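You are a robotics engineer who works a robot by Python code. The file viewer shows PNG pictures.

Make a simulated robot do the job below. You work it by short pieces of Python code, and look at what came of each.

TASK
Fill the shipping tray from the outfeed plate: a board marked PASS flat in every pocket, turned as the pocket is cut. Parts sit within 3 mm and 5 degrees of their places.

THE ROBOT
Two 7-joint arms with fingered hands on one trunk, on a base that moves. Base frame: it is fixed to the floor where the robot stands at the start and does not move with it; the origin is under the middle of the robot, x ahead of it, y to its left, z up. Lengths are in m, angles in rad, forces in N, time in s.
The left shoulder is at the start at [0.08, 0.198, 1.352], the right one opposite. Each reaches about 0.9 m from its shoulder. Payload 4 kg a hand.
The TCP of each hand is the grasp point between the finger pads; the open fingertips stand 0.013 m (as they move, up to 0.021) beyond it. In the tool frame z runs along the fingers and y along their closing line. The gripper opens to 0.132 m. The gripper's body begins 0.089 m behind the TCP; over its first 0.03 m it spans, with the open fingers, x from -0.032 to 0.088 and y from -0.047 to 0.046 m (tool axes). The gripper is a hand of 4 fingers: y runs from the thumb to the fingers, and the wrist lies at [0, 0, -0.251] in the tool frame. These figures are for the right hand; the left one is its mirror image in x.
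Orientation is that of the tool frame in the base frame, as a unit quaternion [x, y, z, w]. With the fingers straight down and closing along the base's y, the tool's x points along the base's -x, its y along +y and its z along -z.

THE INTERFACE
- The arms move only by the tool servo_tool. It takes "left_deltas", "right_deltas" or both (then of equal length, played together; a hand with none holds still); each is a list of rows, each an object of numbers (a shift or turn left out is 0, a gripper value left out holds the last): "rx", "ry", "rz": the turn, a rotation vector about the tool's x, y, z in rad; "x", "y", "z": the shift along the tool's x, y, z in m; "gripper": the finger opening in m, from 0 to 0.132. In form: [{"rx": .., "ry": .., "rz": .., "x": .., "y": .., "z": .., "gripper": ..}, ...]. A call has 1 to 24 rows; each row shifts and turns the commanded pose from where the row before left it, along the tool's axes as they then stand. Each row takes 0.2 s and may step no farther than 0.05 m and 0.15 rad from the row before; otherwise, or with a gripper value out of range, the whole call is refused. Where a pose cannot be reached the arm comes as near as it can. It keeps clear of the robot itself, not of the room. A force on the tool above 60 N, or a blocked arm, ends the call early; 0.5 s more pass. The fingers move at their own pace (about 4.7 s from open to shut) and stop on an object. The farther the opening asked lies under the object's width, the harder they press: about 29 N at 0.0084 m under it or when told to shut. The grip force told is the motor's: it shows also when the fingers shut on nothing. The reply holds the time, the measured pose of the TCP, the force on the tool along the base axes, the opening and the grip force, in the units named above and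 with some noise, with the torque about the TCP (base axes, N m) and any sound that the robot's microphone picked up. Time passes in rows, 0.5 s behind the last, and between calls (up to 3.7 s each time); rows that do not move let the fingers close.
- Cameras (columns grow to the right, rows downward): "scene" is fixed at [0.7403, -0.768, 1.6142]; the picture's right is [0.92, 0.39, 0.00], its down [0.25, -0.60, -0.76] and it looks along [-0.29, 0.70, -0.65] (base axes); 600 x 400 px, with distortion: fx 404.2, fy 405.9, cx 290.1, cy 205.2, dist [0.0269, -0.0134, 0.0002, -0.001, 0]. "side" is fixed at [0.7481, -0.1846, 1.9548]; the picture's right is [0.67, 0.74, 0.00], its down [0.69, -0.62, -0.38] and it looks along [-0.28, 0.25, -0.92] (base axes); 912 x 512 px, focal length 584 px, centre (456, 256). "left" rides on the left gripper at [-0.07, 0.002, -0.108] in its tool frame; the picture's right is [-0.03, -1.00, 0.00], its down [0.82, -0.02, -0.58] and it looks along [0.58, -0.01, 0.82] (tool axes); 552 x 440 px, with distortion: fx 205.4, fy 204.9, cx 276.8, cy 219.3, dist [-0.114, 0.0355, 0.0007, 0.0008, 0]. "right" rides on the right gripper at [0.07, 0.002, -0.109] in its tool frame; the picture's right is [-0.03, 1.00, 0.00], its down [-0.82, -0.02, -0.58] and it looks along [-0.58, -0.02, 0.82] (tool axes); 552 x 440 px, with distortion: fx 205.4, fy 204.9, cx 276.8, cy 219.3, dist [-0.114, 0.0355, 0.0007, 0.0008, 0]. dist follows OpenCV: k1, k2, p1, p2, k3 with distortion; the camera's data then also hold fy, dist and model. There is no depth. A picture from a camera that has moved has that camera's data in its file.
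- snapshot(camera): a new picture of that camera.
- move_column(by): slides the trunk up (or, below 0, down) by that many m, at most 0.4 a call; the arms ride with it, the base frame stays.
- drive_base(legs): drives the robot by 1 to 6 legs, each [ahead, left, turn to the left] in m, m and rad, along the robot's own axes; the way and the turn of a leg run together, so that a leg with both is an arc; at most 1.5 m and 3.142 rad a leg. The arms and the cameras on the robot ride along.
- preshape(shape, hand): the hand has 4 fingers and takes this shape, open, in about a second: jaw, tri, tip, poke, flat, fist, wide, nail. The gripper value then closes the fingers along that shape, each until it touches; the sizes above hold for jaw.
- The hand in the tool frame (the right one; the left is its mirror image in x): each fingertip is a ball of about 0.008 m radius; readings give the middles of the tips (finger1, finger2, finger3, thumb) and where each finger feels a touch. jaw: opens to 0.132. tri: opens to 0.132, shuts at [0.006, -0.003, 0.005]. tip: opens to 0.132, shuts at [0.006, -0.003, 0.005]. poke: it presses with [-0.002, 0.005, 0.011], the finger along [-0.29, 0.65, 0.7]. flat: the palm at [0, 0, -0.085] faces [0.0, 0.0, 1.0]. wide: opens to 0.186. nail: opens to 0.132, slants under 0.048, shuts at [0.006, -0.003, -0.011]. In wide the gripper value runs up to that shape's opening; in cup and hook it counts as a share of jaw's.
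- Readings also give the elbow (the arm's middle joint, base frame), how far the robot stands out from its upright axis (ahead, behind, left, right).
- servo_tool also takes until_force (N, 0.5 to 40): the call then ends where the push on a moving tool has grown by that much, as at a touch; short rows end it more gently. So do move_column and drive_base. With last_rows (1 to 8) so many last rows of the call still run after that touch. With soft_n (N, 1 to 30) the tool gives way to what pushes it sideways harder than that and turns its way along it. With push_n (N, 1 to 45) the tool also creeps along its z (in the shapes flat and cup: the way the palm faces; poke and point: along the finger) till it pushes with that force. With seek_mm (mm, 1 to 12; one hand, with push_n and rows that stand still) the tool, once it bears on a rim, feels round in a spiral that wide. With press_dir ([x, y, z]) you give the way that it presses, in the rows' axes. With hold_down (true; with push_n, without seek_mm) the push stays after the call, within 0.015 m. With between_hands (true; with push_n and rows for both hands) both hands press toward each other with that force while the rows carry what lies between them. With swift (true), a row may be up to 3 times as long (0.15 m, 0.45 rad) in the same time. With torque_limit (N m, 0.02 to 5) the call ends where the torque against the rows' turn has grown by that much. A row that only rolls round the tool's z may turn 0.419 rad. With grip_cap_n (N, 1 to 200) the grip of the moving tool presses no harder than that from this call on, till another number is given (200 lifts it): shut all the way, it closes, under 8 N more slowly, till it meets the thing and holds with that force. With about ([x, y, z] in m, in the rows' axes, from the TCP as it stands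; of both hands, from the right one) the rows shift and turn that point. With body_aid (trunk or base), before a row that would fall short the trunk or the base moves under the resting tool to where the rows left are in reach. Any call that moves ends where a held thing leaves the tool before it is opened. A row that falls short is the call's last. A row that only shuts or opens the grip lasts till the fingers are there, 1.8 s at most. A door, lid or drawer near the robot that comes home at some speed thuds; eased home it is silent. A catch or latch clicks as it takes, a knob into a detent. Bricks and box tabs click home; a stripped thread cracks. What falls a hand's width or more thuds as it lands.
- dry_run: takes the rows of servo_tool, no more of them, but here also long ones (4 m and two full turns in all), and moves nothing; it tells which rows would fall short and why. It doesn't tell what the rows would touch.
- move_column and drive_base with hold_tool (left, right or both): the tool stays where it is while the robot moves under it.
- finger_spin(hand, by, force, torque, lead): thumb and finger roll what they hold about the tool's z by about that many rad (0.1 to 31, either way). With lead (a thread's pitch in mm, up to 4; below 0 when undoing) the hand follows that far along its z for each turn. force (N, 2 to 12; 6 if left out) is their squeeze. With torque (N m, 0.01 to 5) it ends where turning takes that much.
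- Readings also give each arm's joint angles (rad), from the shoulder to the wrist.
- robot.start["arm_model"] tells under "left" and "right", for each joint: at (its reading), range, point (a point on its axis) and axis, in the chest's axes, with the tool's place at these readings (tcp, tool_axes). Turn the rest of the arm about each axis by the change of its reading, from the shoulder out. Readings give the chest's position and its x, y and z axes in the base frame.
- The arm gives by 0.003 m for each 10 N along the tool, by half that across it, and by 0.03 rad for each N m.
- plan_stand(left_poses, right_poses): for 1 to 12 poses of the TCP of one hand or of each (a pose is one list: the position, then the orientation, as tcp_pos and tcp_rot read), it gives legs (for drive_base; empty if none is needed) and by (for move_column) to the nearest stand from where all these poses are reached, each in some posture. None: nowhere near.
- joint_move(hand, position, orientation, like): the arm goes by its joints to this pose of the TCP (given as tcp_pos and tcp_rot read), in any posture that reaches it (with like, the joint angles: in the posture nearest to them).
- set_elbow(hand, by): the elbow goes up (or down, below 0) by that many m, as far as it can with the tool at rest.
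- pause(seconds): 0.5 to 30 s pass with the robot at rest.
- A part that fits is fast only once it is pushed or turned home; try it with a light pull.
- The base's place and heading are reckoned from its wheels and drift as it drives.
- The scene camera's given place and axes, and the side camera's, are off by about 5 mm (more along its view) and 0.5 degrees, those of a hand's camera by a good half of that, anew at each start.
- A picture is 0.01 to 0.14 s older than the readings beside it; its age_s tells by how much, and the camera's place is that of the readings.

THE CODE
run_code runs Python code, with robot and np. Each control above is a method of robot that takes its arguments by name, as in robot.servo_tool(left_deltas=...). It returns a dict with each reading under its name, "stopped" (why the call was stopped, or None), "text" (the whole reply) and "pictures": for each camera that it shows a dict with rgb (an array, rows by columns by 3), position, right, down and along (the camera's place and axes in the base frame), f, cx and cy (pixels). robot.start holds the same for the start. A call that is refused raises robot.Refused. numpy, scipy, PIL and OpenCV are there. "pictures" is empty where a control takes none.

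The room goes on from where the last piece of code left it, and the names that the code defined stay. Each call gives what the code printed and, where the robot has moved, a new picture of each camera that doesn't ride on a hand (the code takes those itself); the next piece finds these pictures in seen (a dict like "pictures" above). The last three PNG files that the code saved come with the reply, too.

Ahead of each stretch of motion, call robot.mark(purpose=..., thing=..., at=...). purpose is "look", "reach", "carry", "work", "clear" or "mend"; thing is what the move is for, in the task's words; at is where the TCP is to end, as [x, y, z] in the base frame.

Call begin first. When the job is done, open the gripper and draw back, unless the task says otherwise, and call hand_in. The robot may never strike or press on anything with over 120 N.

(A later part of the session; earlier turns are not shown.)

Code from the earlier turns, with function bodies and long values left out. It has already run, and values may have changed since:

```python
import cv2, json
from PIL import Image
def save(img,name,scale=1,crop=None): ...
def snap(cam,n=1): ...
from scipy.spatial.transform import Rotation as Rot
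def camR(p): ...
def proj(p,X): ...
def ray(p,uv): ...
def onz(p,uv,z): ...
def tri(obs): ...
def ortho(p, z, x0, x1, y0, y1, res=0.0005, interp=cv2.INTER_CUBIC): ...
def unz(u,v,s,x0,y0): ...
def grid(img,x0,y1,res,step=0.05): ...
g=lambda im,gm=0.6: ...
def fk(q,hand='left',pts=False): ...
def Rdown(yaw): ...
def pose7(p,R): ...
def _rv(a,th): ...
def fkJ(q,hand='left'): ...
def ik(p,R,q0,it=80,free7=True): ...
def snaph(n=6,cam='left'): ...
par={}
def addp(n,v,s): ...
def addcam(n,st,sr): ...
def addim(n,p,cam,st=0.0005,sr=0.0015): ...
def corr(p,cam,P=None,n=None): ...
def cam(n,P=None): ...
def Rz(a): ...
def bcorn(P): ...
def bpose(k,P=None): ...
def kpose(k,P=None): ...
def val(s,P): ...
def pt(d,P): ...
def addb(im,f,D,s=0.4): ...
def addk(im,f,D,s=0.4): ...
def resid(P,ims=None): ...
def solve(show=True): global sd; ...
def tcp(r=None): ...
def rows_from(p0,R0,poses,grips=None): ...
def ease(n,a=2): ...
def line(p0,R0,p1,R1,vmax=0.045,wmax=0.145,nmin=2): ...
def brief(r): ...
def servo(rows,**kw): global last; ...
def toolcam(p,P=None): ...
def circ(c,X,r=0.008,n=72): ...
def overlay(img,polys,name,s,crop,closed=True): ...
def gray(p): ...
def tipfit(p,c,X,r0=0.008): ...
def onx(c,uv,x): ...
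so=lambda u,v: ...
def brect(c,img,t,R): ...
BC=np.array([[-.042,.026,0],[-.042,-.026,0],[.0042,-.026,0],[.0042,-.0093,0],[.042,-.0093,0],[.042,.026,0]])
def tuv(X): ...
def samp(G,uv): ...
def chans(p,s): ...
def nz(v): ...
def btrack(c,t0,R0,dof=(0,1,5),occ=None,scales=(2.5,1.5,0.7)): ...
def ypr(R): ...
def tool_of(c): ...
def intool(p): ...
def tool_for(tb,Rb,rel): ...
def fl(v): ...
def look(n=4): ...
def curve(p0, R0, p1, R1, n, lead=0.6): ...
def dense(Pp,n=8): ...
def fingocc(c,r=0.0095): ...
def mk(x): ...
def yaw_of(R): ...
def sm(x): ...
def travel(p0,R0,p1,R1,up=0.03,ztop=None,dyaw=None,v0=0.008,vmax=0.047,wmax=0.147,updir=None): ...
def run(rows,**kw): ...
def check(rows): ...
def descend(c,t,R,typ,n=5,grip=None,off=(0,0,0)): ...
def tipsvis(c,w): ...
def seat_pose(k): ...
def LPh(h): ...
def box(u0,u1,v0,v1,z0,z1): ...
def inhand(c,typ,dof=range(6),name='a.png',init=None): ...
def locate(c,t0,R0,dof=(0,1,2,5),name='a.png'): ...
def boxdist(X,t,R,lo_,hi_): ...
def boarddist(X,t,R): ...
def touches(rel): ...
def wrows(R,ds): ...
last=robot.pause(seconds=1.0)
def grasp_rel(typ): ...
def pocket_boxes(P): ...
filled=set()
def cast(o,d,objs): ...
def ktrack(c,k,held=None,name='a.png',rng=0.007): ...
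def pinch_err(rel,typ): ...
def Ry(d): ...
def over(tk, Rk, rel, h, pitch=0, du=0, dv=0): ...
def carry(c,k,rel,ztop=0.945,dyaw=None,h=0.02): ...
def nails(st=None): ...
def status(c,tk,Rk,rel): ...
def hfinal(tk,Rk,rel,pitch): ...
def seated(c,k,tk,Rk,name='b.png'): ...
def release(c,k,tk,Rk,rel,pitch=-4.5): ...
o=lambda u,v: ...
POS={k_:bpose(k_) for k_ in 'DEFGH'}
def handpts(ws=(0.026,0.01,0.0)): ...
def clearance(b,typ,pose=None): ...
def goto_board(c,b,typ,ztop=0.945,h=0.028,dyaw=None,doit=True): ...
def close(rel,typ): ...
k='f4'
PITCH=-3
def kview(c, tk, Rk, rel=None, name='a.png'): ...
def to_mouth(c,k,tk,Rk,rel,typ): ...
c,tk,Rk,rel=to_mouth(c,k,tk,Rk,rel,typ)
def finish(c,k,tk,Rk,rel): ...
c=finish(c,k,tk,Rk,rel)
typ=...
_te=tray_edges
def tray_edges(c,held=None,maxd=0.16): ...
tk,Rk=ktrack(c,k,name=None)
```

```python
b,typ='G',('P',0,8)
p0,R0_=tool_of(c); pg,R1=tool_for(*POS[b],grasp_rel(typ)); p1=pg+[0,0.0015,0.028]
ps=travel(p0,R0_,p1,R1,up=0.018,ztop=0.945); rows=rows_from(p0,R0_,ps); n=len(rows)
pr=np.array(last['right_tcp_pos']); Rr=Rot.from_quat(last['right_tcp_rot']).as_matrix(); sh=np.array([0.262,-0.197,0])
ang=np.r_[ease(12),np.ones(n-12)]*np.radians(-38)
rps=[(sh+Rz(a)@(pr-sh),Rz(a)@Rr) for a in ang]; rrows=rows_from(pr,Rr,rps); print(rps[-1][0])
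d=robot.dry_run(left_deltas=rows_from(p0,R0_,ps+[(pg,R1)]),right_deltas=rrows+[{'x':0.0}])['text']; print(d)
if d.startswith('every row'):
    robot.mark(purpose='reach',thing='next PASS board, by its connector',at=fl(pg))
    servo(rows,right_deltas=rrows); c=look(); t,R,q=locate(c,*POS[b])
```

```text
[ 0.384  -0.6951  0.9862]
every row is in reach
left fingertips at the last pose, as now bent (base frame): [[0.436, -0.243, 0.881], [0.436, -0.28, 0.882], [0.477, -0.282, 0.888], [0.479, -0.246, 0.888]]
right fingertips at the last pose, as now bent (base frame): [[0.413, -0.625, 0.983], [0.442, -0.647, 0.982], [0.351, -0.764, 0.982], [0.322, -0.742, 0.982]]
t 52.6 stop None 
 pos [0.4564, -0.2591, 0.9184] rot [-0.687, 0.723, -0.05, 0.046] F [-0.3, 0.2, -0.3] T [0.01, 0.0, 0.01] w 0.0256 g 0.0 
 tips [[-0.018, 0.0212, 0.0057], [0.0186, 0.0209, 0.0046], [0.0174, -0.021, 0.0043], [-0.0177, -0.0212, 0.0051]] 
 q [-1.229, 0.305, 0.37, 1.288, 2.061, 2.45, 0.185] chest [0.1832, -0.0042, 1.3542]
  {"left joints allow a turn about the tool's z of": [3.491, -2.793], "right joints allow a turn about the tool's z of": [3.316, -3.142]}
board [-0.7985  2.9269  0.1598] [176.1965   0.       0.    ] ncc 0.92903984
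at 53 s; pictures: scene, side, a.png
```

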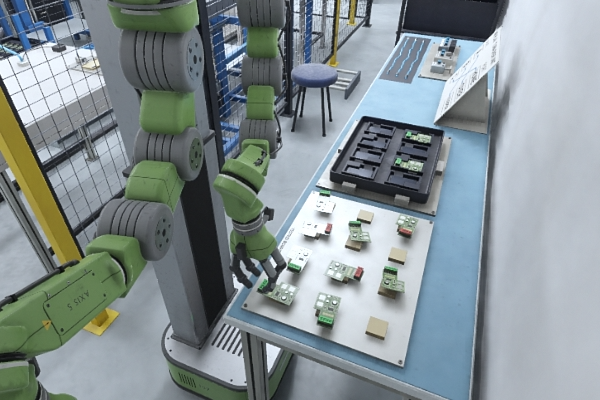

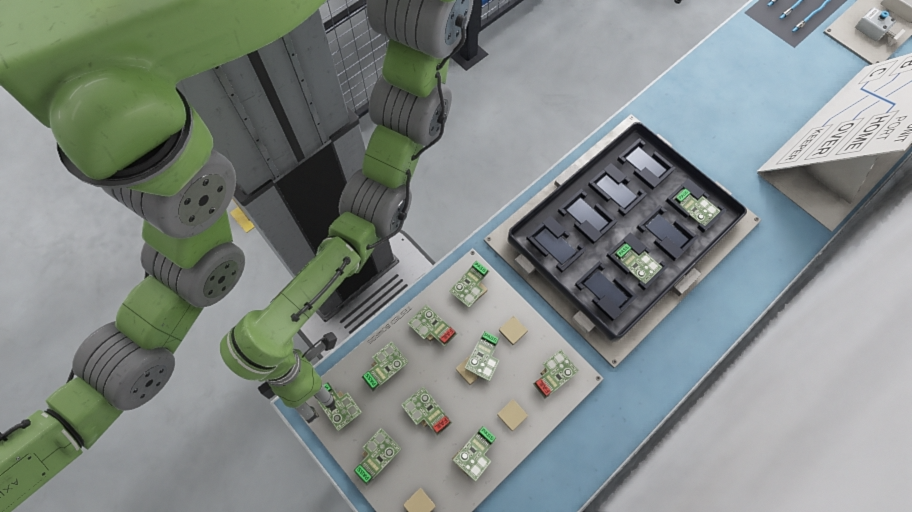

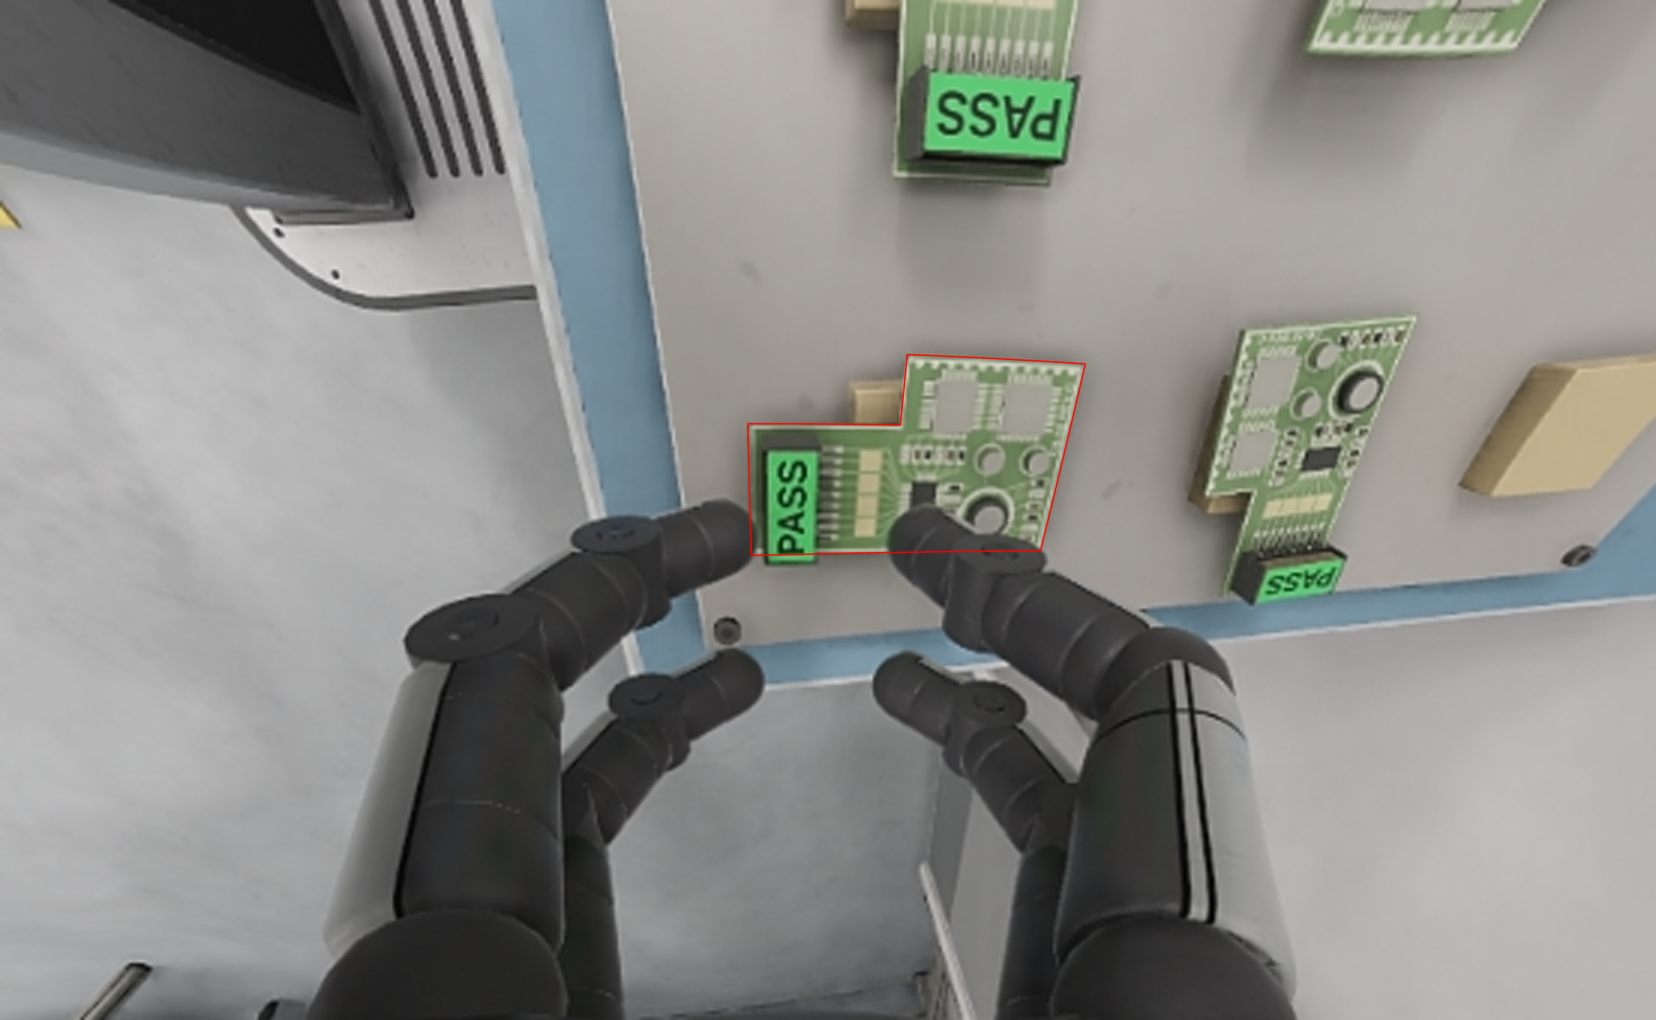

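```python
def travel(p0,R0,p1,R1,up=0.03,ztop=None,dyaw=None,v0=0.008,vmax=0.047,wmax=0.147,updir=None,bulge=None):
    ztop=ztop or max(p1[2],p0[2]+up+0.02); ud=np.array([0,0,1.]) if updir is None else updir/updir[2]
    y0=yaw_of(R0); dy=(yaw_of(R1)-y0+np.pi)%(2*np.pi)-np.pi
    if dyaw is not None: dy+=2*np.pi*np.round((dyaw-dy)/(2*np.pi))
    e0=Rot.from_matrix(Rdown(y0).T@R0).as_rotvec(); e1=Rot.from_matrix(Rdown(y0+dy).T@R1).as_rotvec()
    pa=p0+ud*up; pts=[p0+ud*up*k for k in np.linspace(0,1,60,endpoint=False)]; A=[0]*60
    bulge=BULGE if bulge is None else bulge
    for s in np.linspace(0,1,600):
        h=sm(s) if s<0.5 else 0.5+(s-0.5)*1.5; h/=1.25
        z=pa[2]+(ztop-pa[2])*(1-(1-min(1,s/0.35))**2)+(p1[2]-ztop)*(max(0,s-0.6)/0.4)**2
        pts.append(np.r_[pa[:2]+(p1-pa)[:2]*h+[4*bulge*h*(1-h),0],z]); A.append(h)
    pts=np.array(pts); A=np.array(A); ds=np.linalg.norm(np.diff(pts,axis=0),axis=1); S_=np.cumsum(ds)
    ang=np.hypot(dy,np.linalg.norm(e1-e0))+abs(dy)*0.02*(np.linalg.norm(e0)+np.linalg.norm(e1)>0.1)
    v=np.minimum(vmax,v0+0.45*S_); cost=np.maximum(ds/v,np.diff(A)*ang/wmax)
    rem=np.cumsum(cost[::-1])[::-1]; cost=cost/np.minimum(1,0.3+0.5*rem)
    T=np.r_[0,np.cumsum(cost)]; n=int(np.ceil(T[-1])); out=[]
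    for tt in np.linspace(0,T[-1],n+1)[1:]:
        a=np.interp(tt,T,A); out.append((np.array([np.interp(tt,T,pts[:,i]) for i in range(3)]),Rdown(y0+dy*a)@Rot.from_rotvec(e0+(e1-e0)*a).as_matrix()))
    return out
BULGE=0
def take(c,t,R,typ):
    rows,p1=descend(c,t,R,typ,n=4,off=(0,0,-0.0004)); servo(rows)
    c=look(); rel=inhand(c,typ); touches(rel); e=pinch_err(rel,typ)
    if abs(e[1])>0.0035 or abs(e[2])>0.0025 or abs(e[0])>0.003 or last.get('left_touch') or last['stopped']: print('not closing'); return c,rel,False
    return close(rel,typ)
t_,R_,q=btrack(c,*POS['H'],dof=(0,1,5),occ=fingocc(c)); print('H',(t_-POS['H'][0])*1000,ypr(R_),q)
if q>0.75: POS['H']=(t_,R_)
c,rel,ok=take(c,t,R,typ)
```

```text
H [-0.8091  2.4225  0.    ] [-85.875   0.      0.   ] 0.8508813
t 54.5 stop None 
 pos [0.4537, -0.261, 0.887] rot [-0.684, 0.726, -0.054, 0.048] F [-0.7, 0.2, 0.1] T [-0.04, -0.01, -0.02] w 0.0256 g 0.1 
 tips [[-0.018, 0.0212, 0.0057], [0.0186, 0.0209, 0.0046], [0.0174, -0.021, 0.0043], [-0.0177, -0.0212, 0.0051]] 
 q [-1.239, 0.316, 0.283, 1.285, 2.168, 2.297, 0.302] chest [0.1833, -0.0045, 1.3542]
  {"left joints allow a turn about the tool's z of": [3.491, -2.618]}
board off nominal at pinch (u,v,up) mm [-0.2388 -0.8884  0.9589] ypr [0.0206 0.269  0.273 ] ncc 0.867
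t 55.9 stop None 
 pos [0.4552, -0.2611, 0.8865] rot [-0.684, 0.726, -0.054, 0.048] F [-0.1, 0.7, -0.4] T [0.02, 0.03, -0.01] w 0.0092 g 4.0 
 tips [[-0.0178, 0.0116, 0.0051], [0.018, 0.0072, 0.0036], [0.0183, -0.0077, 0.0028], [-0.0174, -0.0141, 0.0064]] 
 q [-1.237, 0.318, 0.284, 1.285, 2.168, 2.299, 0.298] chest [0.1833, -0.0045, 1.3542]
  {'left_mean force': [-0.36, -0.03, -0.07], 'left_touch': [[-0.0184, 0.007, 0.0067], None, None, [-0.0188, -0.0084, 0.0064]], 'right_mean force': [0.01, 0.29, -0.16], "left joints allow a turn about the tool's z of": [3.491, -2.618]}
board off nominal at pinch (u,v,up) mm [-1.3191 -0.715  -0.6425] ypr [-0.3928  3.9193  0.0587] ncc 0.878
 touch in board frame [39.6296  6.0684  6.6365]
 touch in board frame [24.2931  5.5656  8.0324]
grip ok True
at 56 s; pictures: scene, side, a.png, b.png
```

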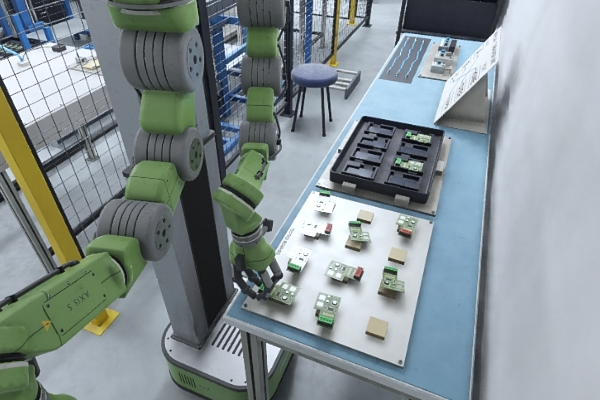

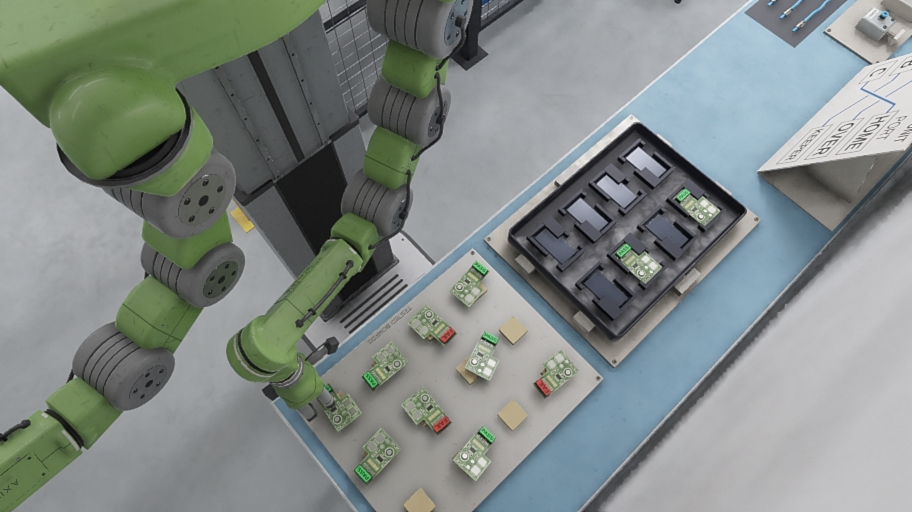

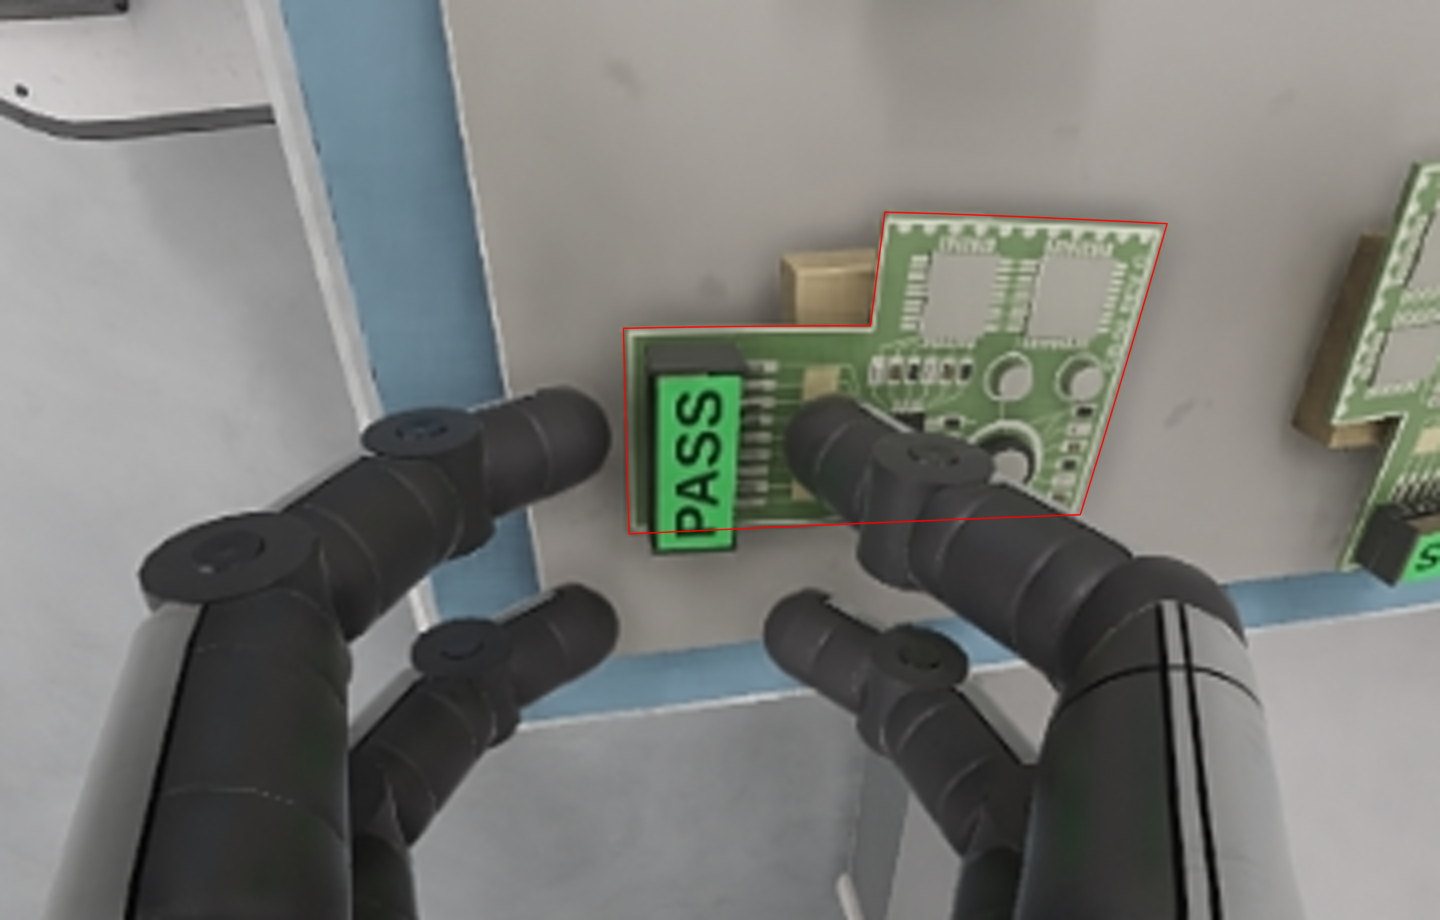

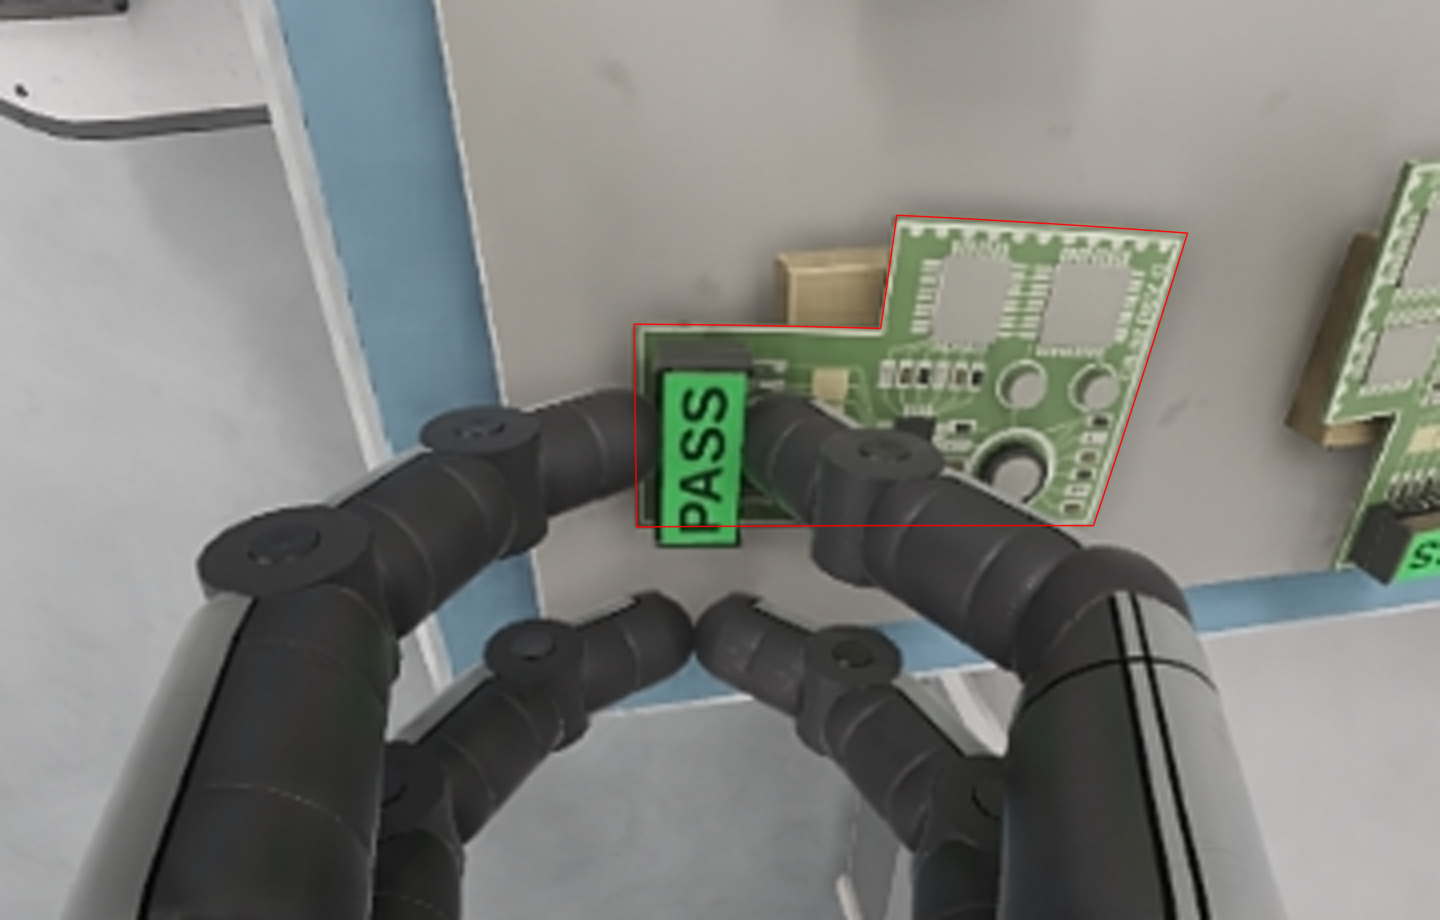

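```python
k='n3'; BULGE=0.085
def bring(c,k,rel,typ,**kw):
    if not carry(c,k,rel,**kw): return None
    c=look(6); rel=inhand(c,typ,init=rel,name=None); touches(rel); tk,Rk=ktrack(c,k,rel); status(c,tk,Rk,rel); kview(c,tk,Rk,name='b.png')
    return c,tk,Rk,rel
o=bring(c,k,rel,typ)
if o: c,tk,Rk,rel=o; del POS[b]
```

```text
20 rows
rim clearance 0.028278096254077956
t 61.0 stop None 
 pos [0.5049, 0.4372, 0.9235] rot [0.709, -0.704, 0.022, -0.029] F [-0.6, -0.2, -0.5] T [-0.01, 0.02, -0.02] w 0.0084 g 3.9 
 tips [[-0.0174, 0.0116, 0.0054], [0.018, 0.0072, 0.0036], [0.0183, -0.0077, 0.0028], [-0.0174, -0.0141, 0.0064]] 
 q [0.817, -0.552, 1.108, 1.408, 2.246, 2.45, -1.738] chest [0.1823, -0.0023, 1.3581]
  {'left_touch': [[-0.0179, 0.0063, 0.0063], None, None, [-0.0179, -0.0071, 0.0058]], "left joints allow a turn about the tool's z of": [1.222, -5.061]}
board off nominal at pinch (u,v,up) mm [-1.2823 -0.5721 -1.1138] ypr [-0.4393  4.3002  0.1461] ncc 0.897
 touch in board frame [38.8913  6.4271  7.6002]
 touch in board frame [25.5518  6.3294  8.9641]
pocket n3 shift mm [1.4516 0.908  3.283 ] turn deg [ 0.0549  0.0178 -0.1245] n 302 / 344 res px 0.26
corner offsets from place (u,v) and height over wall top, mm
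 [[ 1.   0.9  0.9  0.9  0.9  1. ]
 [ 1.   1.   0.9  0.9  0.9  0.9]
 [22.1 22.4 22.  21.9 21.6 21.4]] 
 nails z [20.3 20.2 22.1 22.  24.2 24.2 21.4 21.3]
at 61 s; pictures: scene, side, a.png, b.png
```

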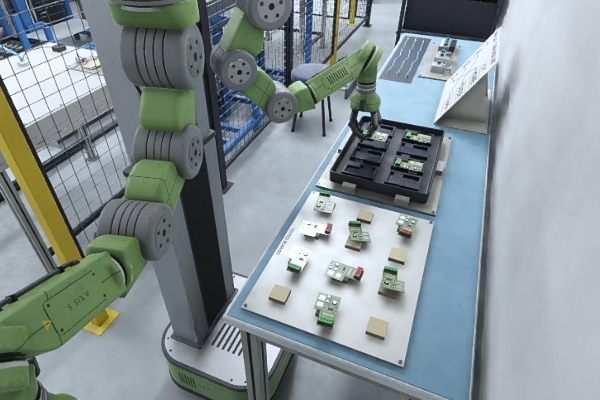

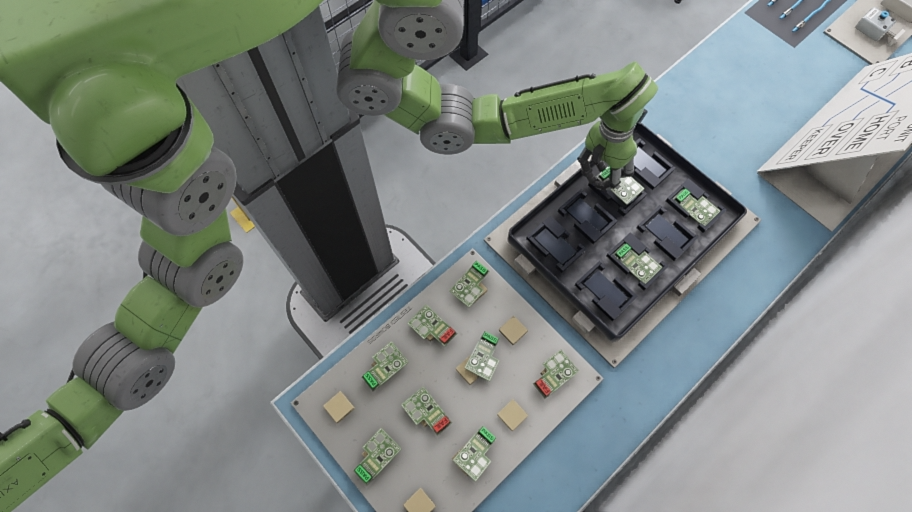

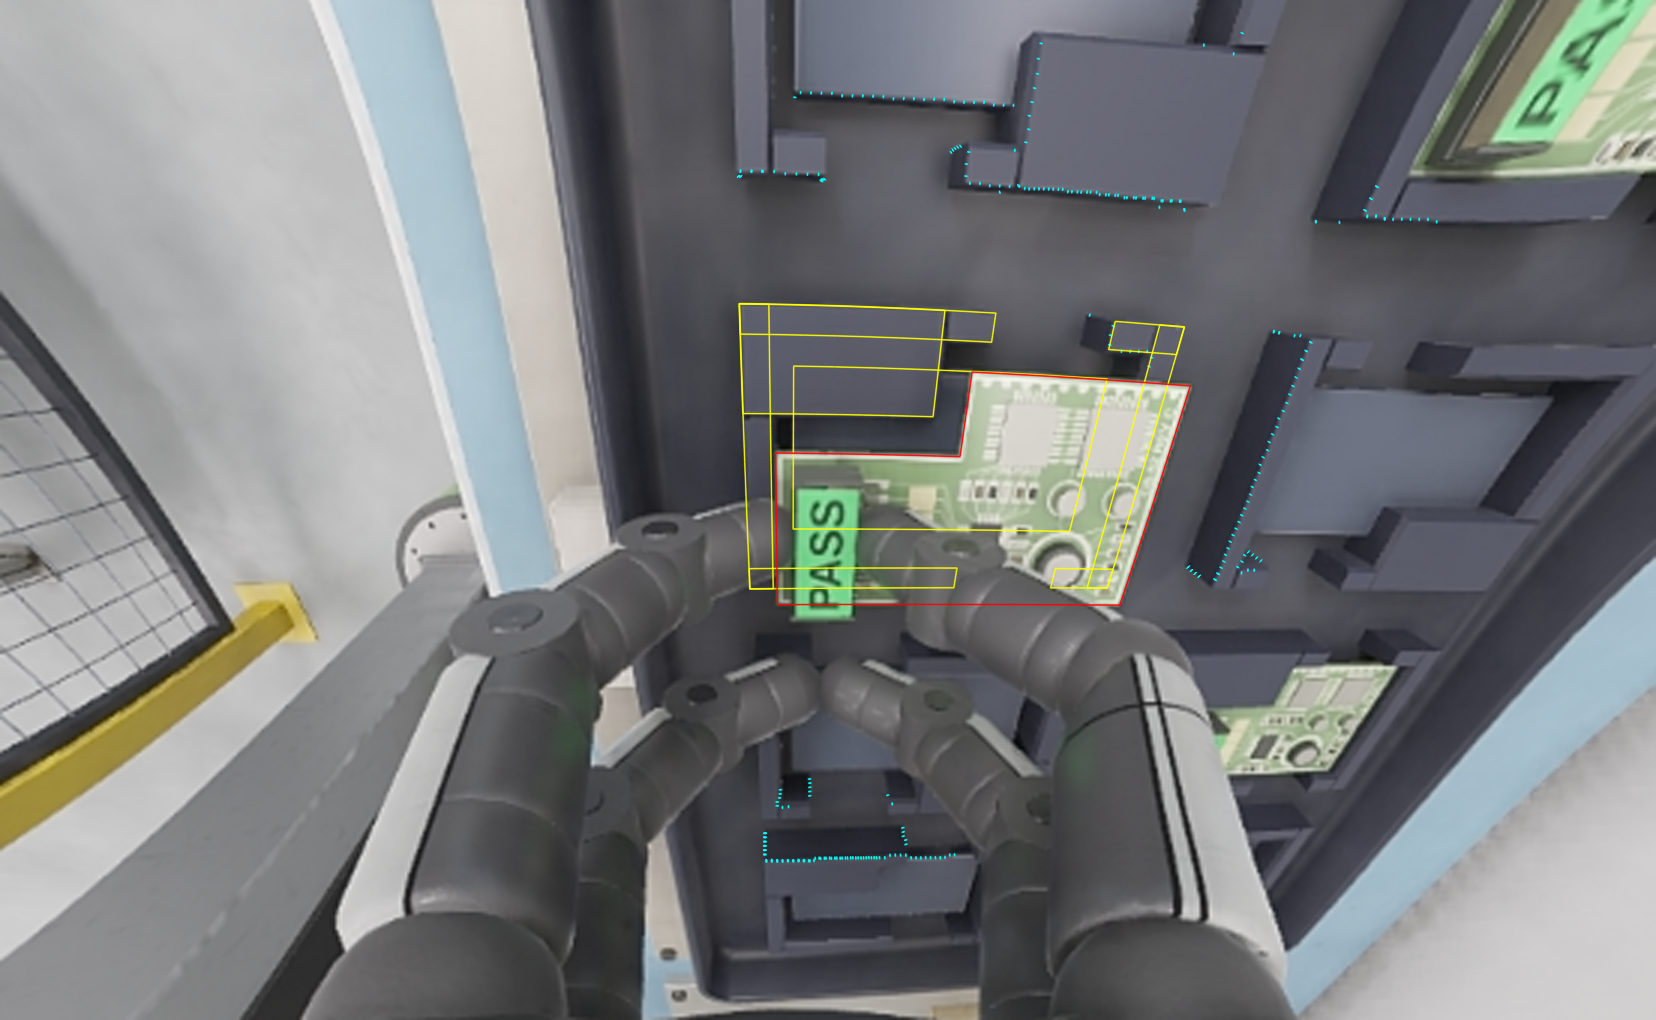

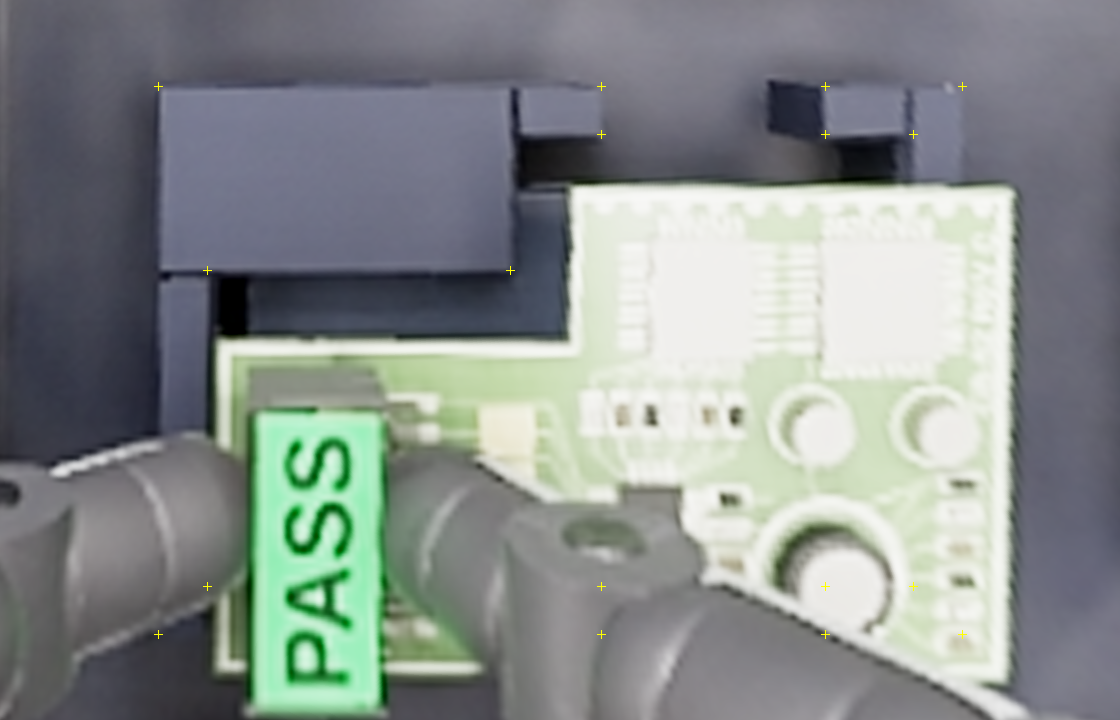

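```python
def fits(c,tk,Rk,rel):
    p,R=tool_of(c); X=((BC@rel[1].T+rel[0])@R.T+p-tk)@Rk-BC
    return np.abs(X[:,:2]).max()<0.0016 and not last['stopped'] and np.linalg.norm(last['left_wrist_force'])<3
def put(c,k,tk,Rk,rel,typ):
    c,tk,Rk,rel=to_mouth(c,k,tk,Rk,rel,typ)
    if fits(c,tk,Rk,rel): c=finish(c,k,tk,Rk,rel)
    else: print('NOT released')
    return c,tk,Rk,rel
c,tk,Rk,rel=put(c,k,tk,Rk,rel,typ)
```

```text
t 62.3 stop None 
 pos [0.5062, 0.4396, 0.9074] rot [0.709, -0.705, 0.004, -0.004] F [0.2, 0.6, -0.4] T [-0.01, 0.0, 0.02] w 0.0084 g 3.7 
 tips [[-0.0174, 0.0116, 0.0054], [0.018, 0.0072, 0.0036], [0.0183, -0.0077, 0.0028], [-0.0174, -0.0141, 0.0064]] 
 q [0.787, -0.496, 1.082, 1.323, 2.206, 2.447, -1.721] chest [0.1824, -0.0024, 1.3581]
  {'left_touch': [[-0.0181, 0.0063, 0.0067], None, None, [-0.0183, -0.0081, 0.0054]], "left joints allow a turn about the tool's z of": [1.396, -5.061]}
board off nominal at pinch (u,v,up) mm [-1.2606 -0.667  -0.9266] ypr [-0.5369  4.1415  0.0289] ncc 0.893
pocket n3 shift mm [ 1.0447 -0.1247  2.5387] turn deg [ 0.1544  0.0387 -0.0354] n 347 / 421 res px 0.23
corner offsets from place (u,v) and height over wall top, mm
 [[-0.3 -0.4 -0.5 -0.5 -0.5 -0.4]
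 [-0.9 -0.9 -1.  -1.  -1.1 -1.1]
 [-0.3 -0.7  2.   2.1  4.3  4.5]] 
 nails z [3.1 3.2 5.1 5.2 6.1 6.1 2.4 2.4]
t 64.0 stop None 
 pos [0.5064, 0.4387, 0.9042] rot [0.71, -0.704, 0.005, -0.008] F [-0.2, 0.2, 0.4] T [0.01, 0.04, -0.02] w 0.0243 g 0.1 
 tips [[-0.0185, 0.0217, 0.0062], [0.0185, 0.02, 0.0048], [0.0176, -0.0198, 0.005], [-0.0188, -0.0206, 0.0061]] 
 q [0.789, -0.499, 1.066, 1.342, 2.224, 2.426, -1.707] chest [0.1824, -0.0024, 1.3581]
  {"left joints allow a turn about the tool's z of": [1.396, -5.061]}
pocket n3 shift mm [ 0.9987 -0.2623  2.1862] turn deg [ 0.2637  0.0233 -0.0976] n 364 / 433 res px 0.24
seated n3 off (u,v,up) mm [-0.9618 -0.233  -2.0568] ypr [-0.168  -0.0854  0.3538] ncc 0.84
at 64 s; pictures: scene, side, a.png, b.png
```

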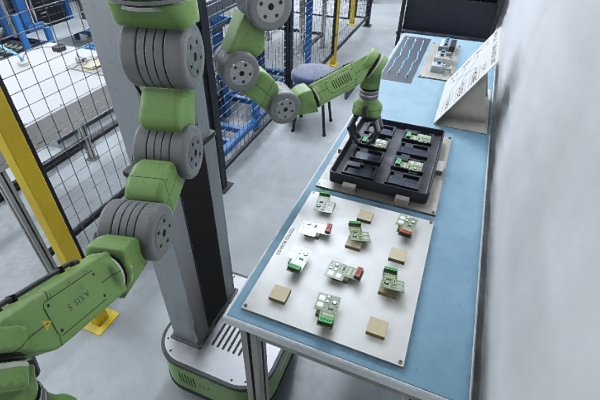

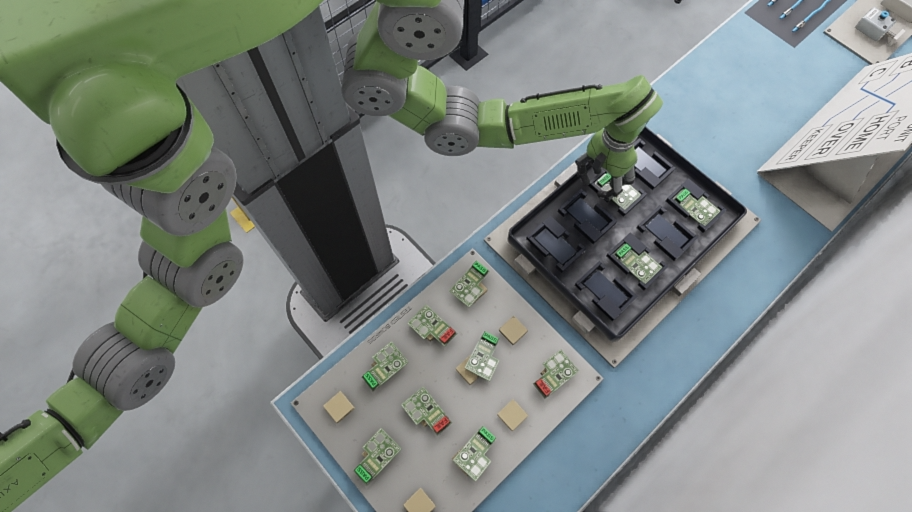

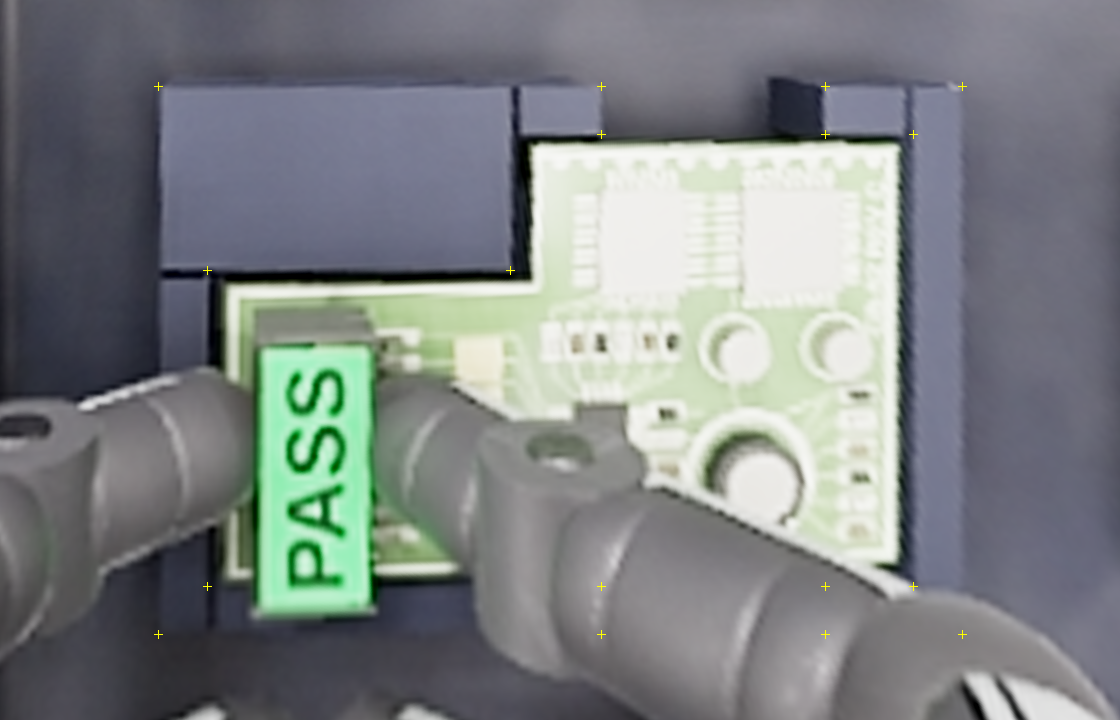

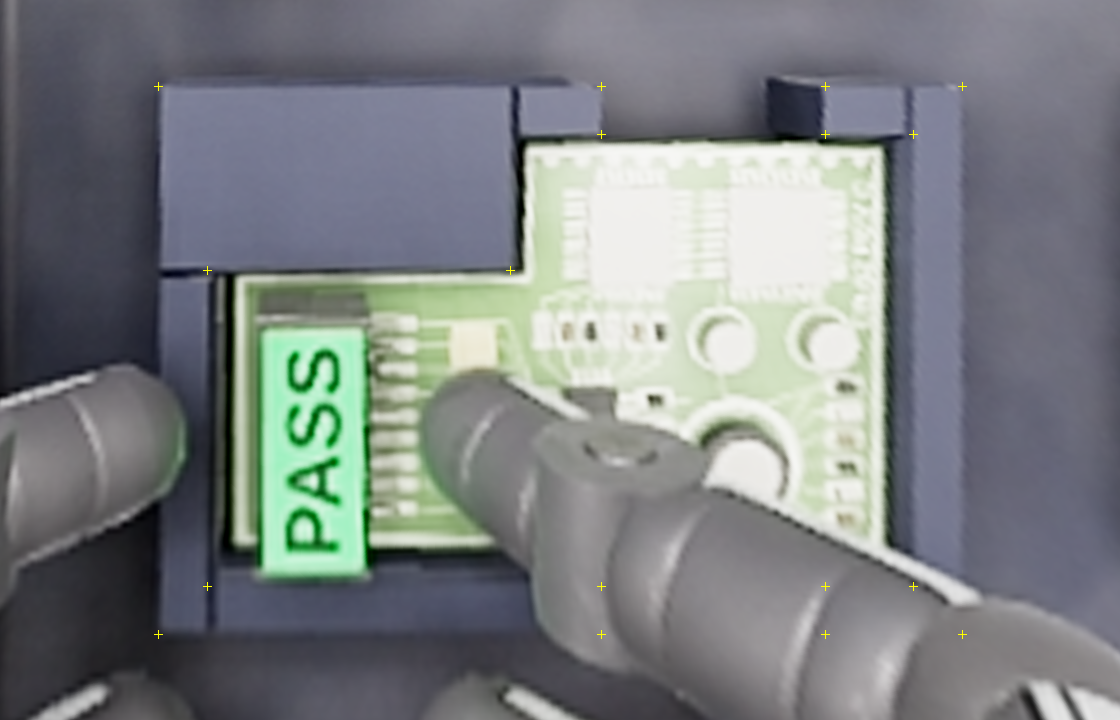

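```python
b,typ='H',('Q',0,8); BULGE=0.03
if goto_board(c,b,typ):
    c=look(); t,R,q=locate(c,*POS[b])
```

```text
clear {} plate 0.0122
20 rows
t 69.3 stop None 
 pos [0.5978, -0.2776, 0.9141] rot [-0.041, 0.997, 0.071, -0.002] F [-0.2, 0.2, 0.3] T [-0.02, 0.0, -0.01] w 0.0252 g 0.1 
 tips [[-0.0185, 0.0217, 0.0062], [0.0176, 0.021, 0.0048], [0.0188, -0.0216, 0.0054], [-0.0188, -0.0206, 0.0061]] 
 q [-0.983, 0.977, 0.162, 0.358, 2.423, 1.977, -1.154] chest [0.1836, -0.0043, 1.3535]
  {"left joints allow a turn about the tool's z of": [1.92, -4.189]}
board [ 1.311  -2.2986 -1.1065] [-85.5203   0.       0.    ] ncc 0.8638967
at 69 s; pictures: scene, side, a.png
```

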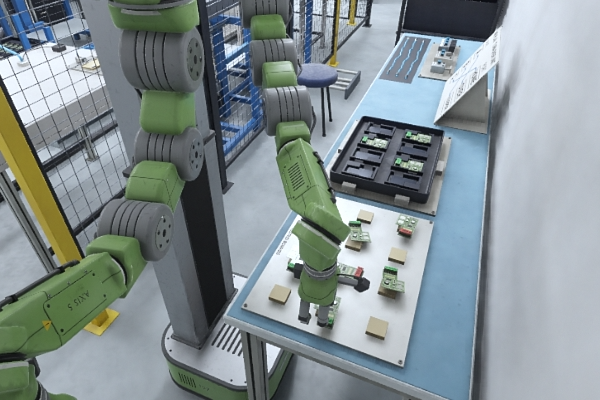

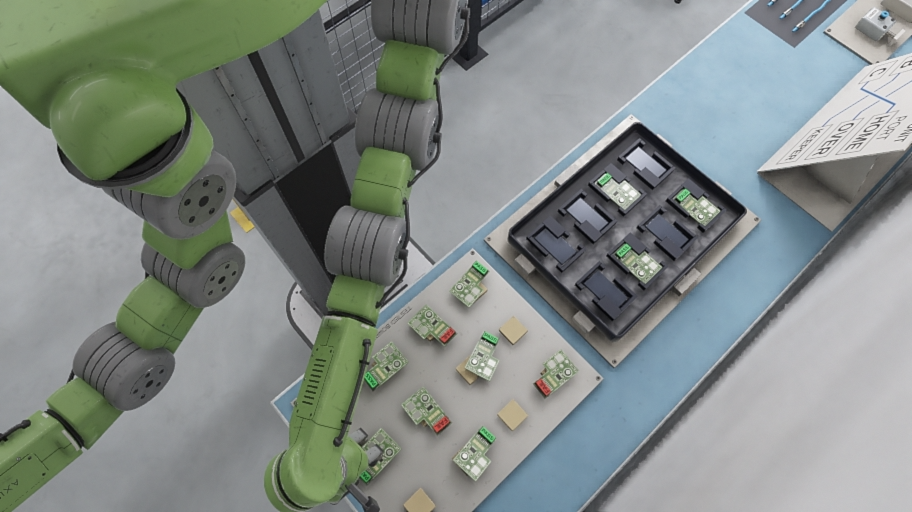

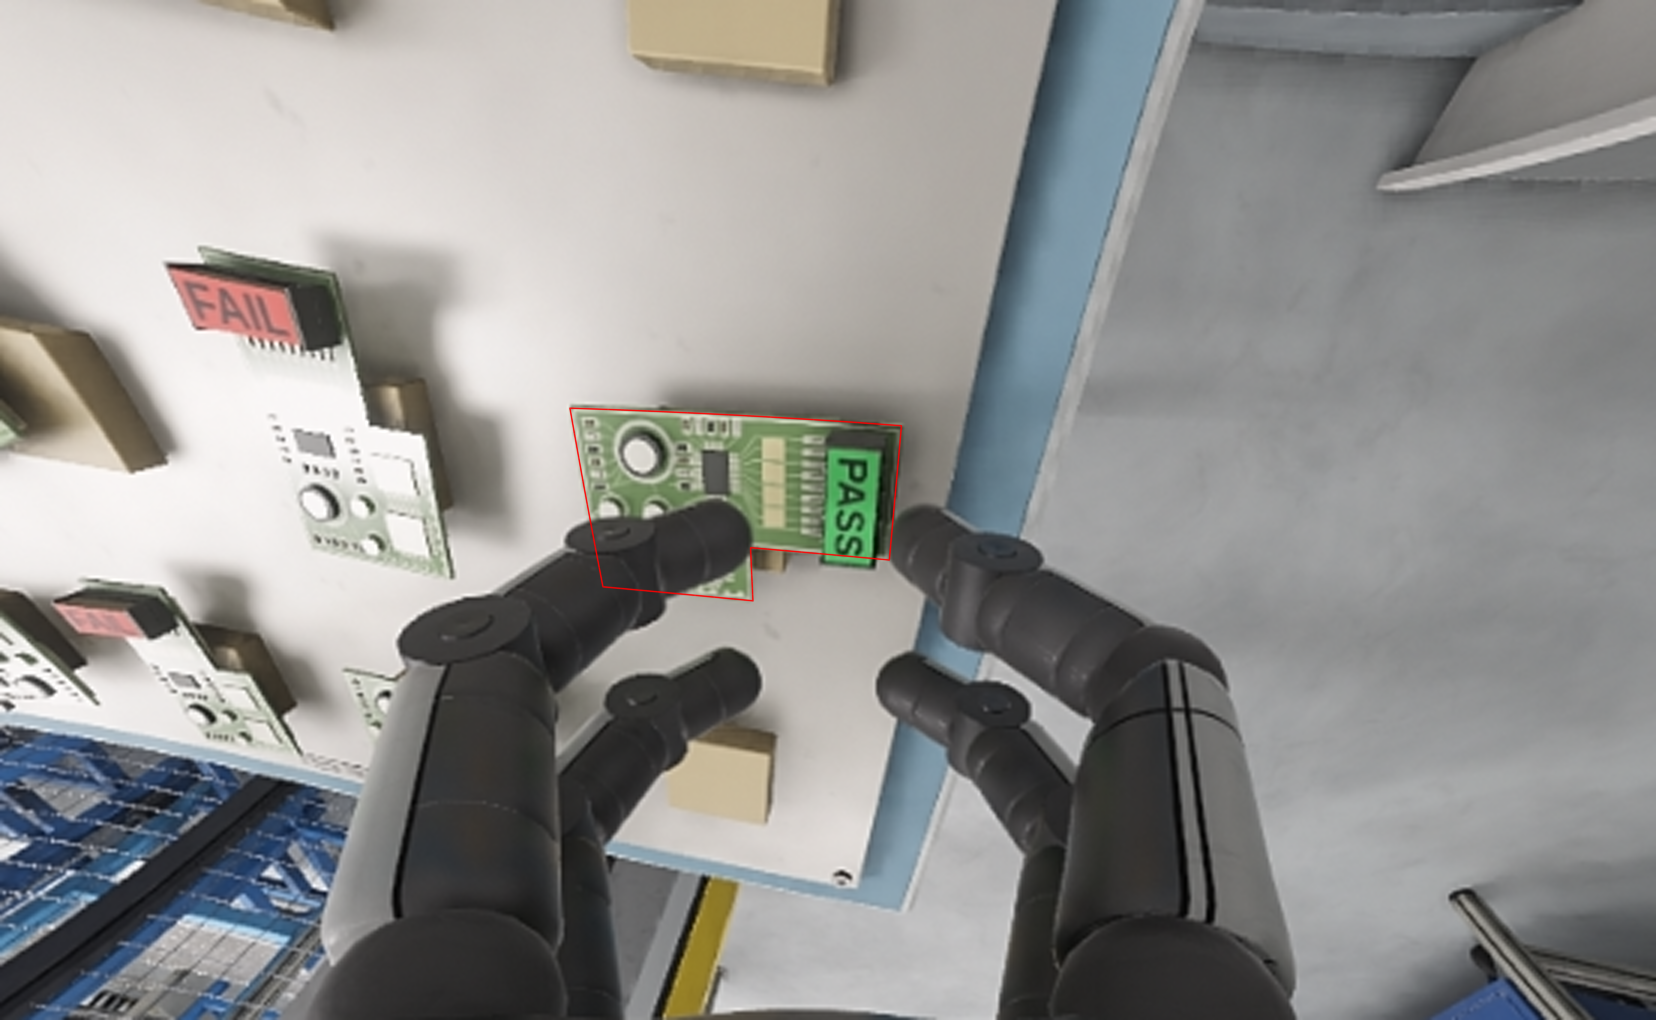

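```python
rows,p1=descend(c,t,R,typ,n=4,off=(0,0,-0.0004))
if check(rows):
    servo(rows); c=look(); rel=inhand(c,typ); touches(rel)
    pp,RR=tool_of(c); print(pp+RR@rel[0],ypr(RR@rel[1]))
    t2,R2,q=btrack(c,t,R,dof=(0,1,2,5),occ=fingocc(c)); print(t2,ypr(R2),q, grasp_rel(typ)[1].T@pinch_err((RR.T@(t2-pp),RR.T@R2),typ)*1000)
```

```text
t 70.9 stop None 
 pos [0.592, -0.281, 0.8858] rot [-0.037, 0.997, 0.071, -0.003] F [-0.2, 0.2, 0.5] T [0.01, -0.02, 0.01] w 0.0252 g 0.0 
 tips [[-0.0185, 0.0217, 0.0062], [0.0176, 0.021, 0.0048], [0.0188, -0.0216, 0.0054], [-0.0188, -0.0206, 0.0061]] 
 q [-0.995, 1.171, -0.129, 0.319, 2.515, 1.789, -1.051] chest [0.1836, -0.0047, 1.3535]
  {'left_touch': [[-0.0173, 0.0209, 0.0151], None, None, None], "left joints allow a turn about the tool's z of": [1.92, -4.014]}
board off nominal at pinch (u,v,up) mm [-0.9077  0.8711  0.9192] ypr [ 0.5597 -0.6546 -1.038 ] ncc 0.677
 touch in board frame [10.199   4.077   0.3036]
[ 0.6054 -0.2485  0.8717] [-85.31    -0.4329  -1.1321]
[ 0.6055 -0.2483  0.8714] [-85.4431   0.       0.    ] 0.6706097 [-0.9813  0.6942  0.4399]
at 71 s; pictures: scene, side, a.png
```

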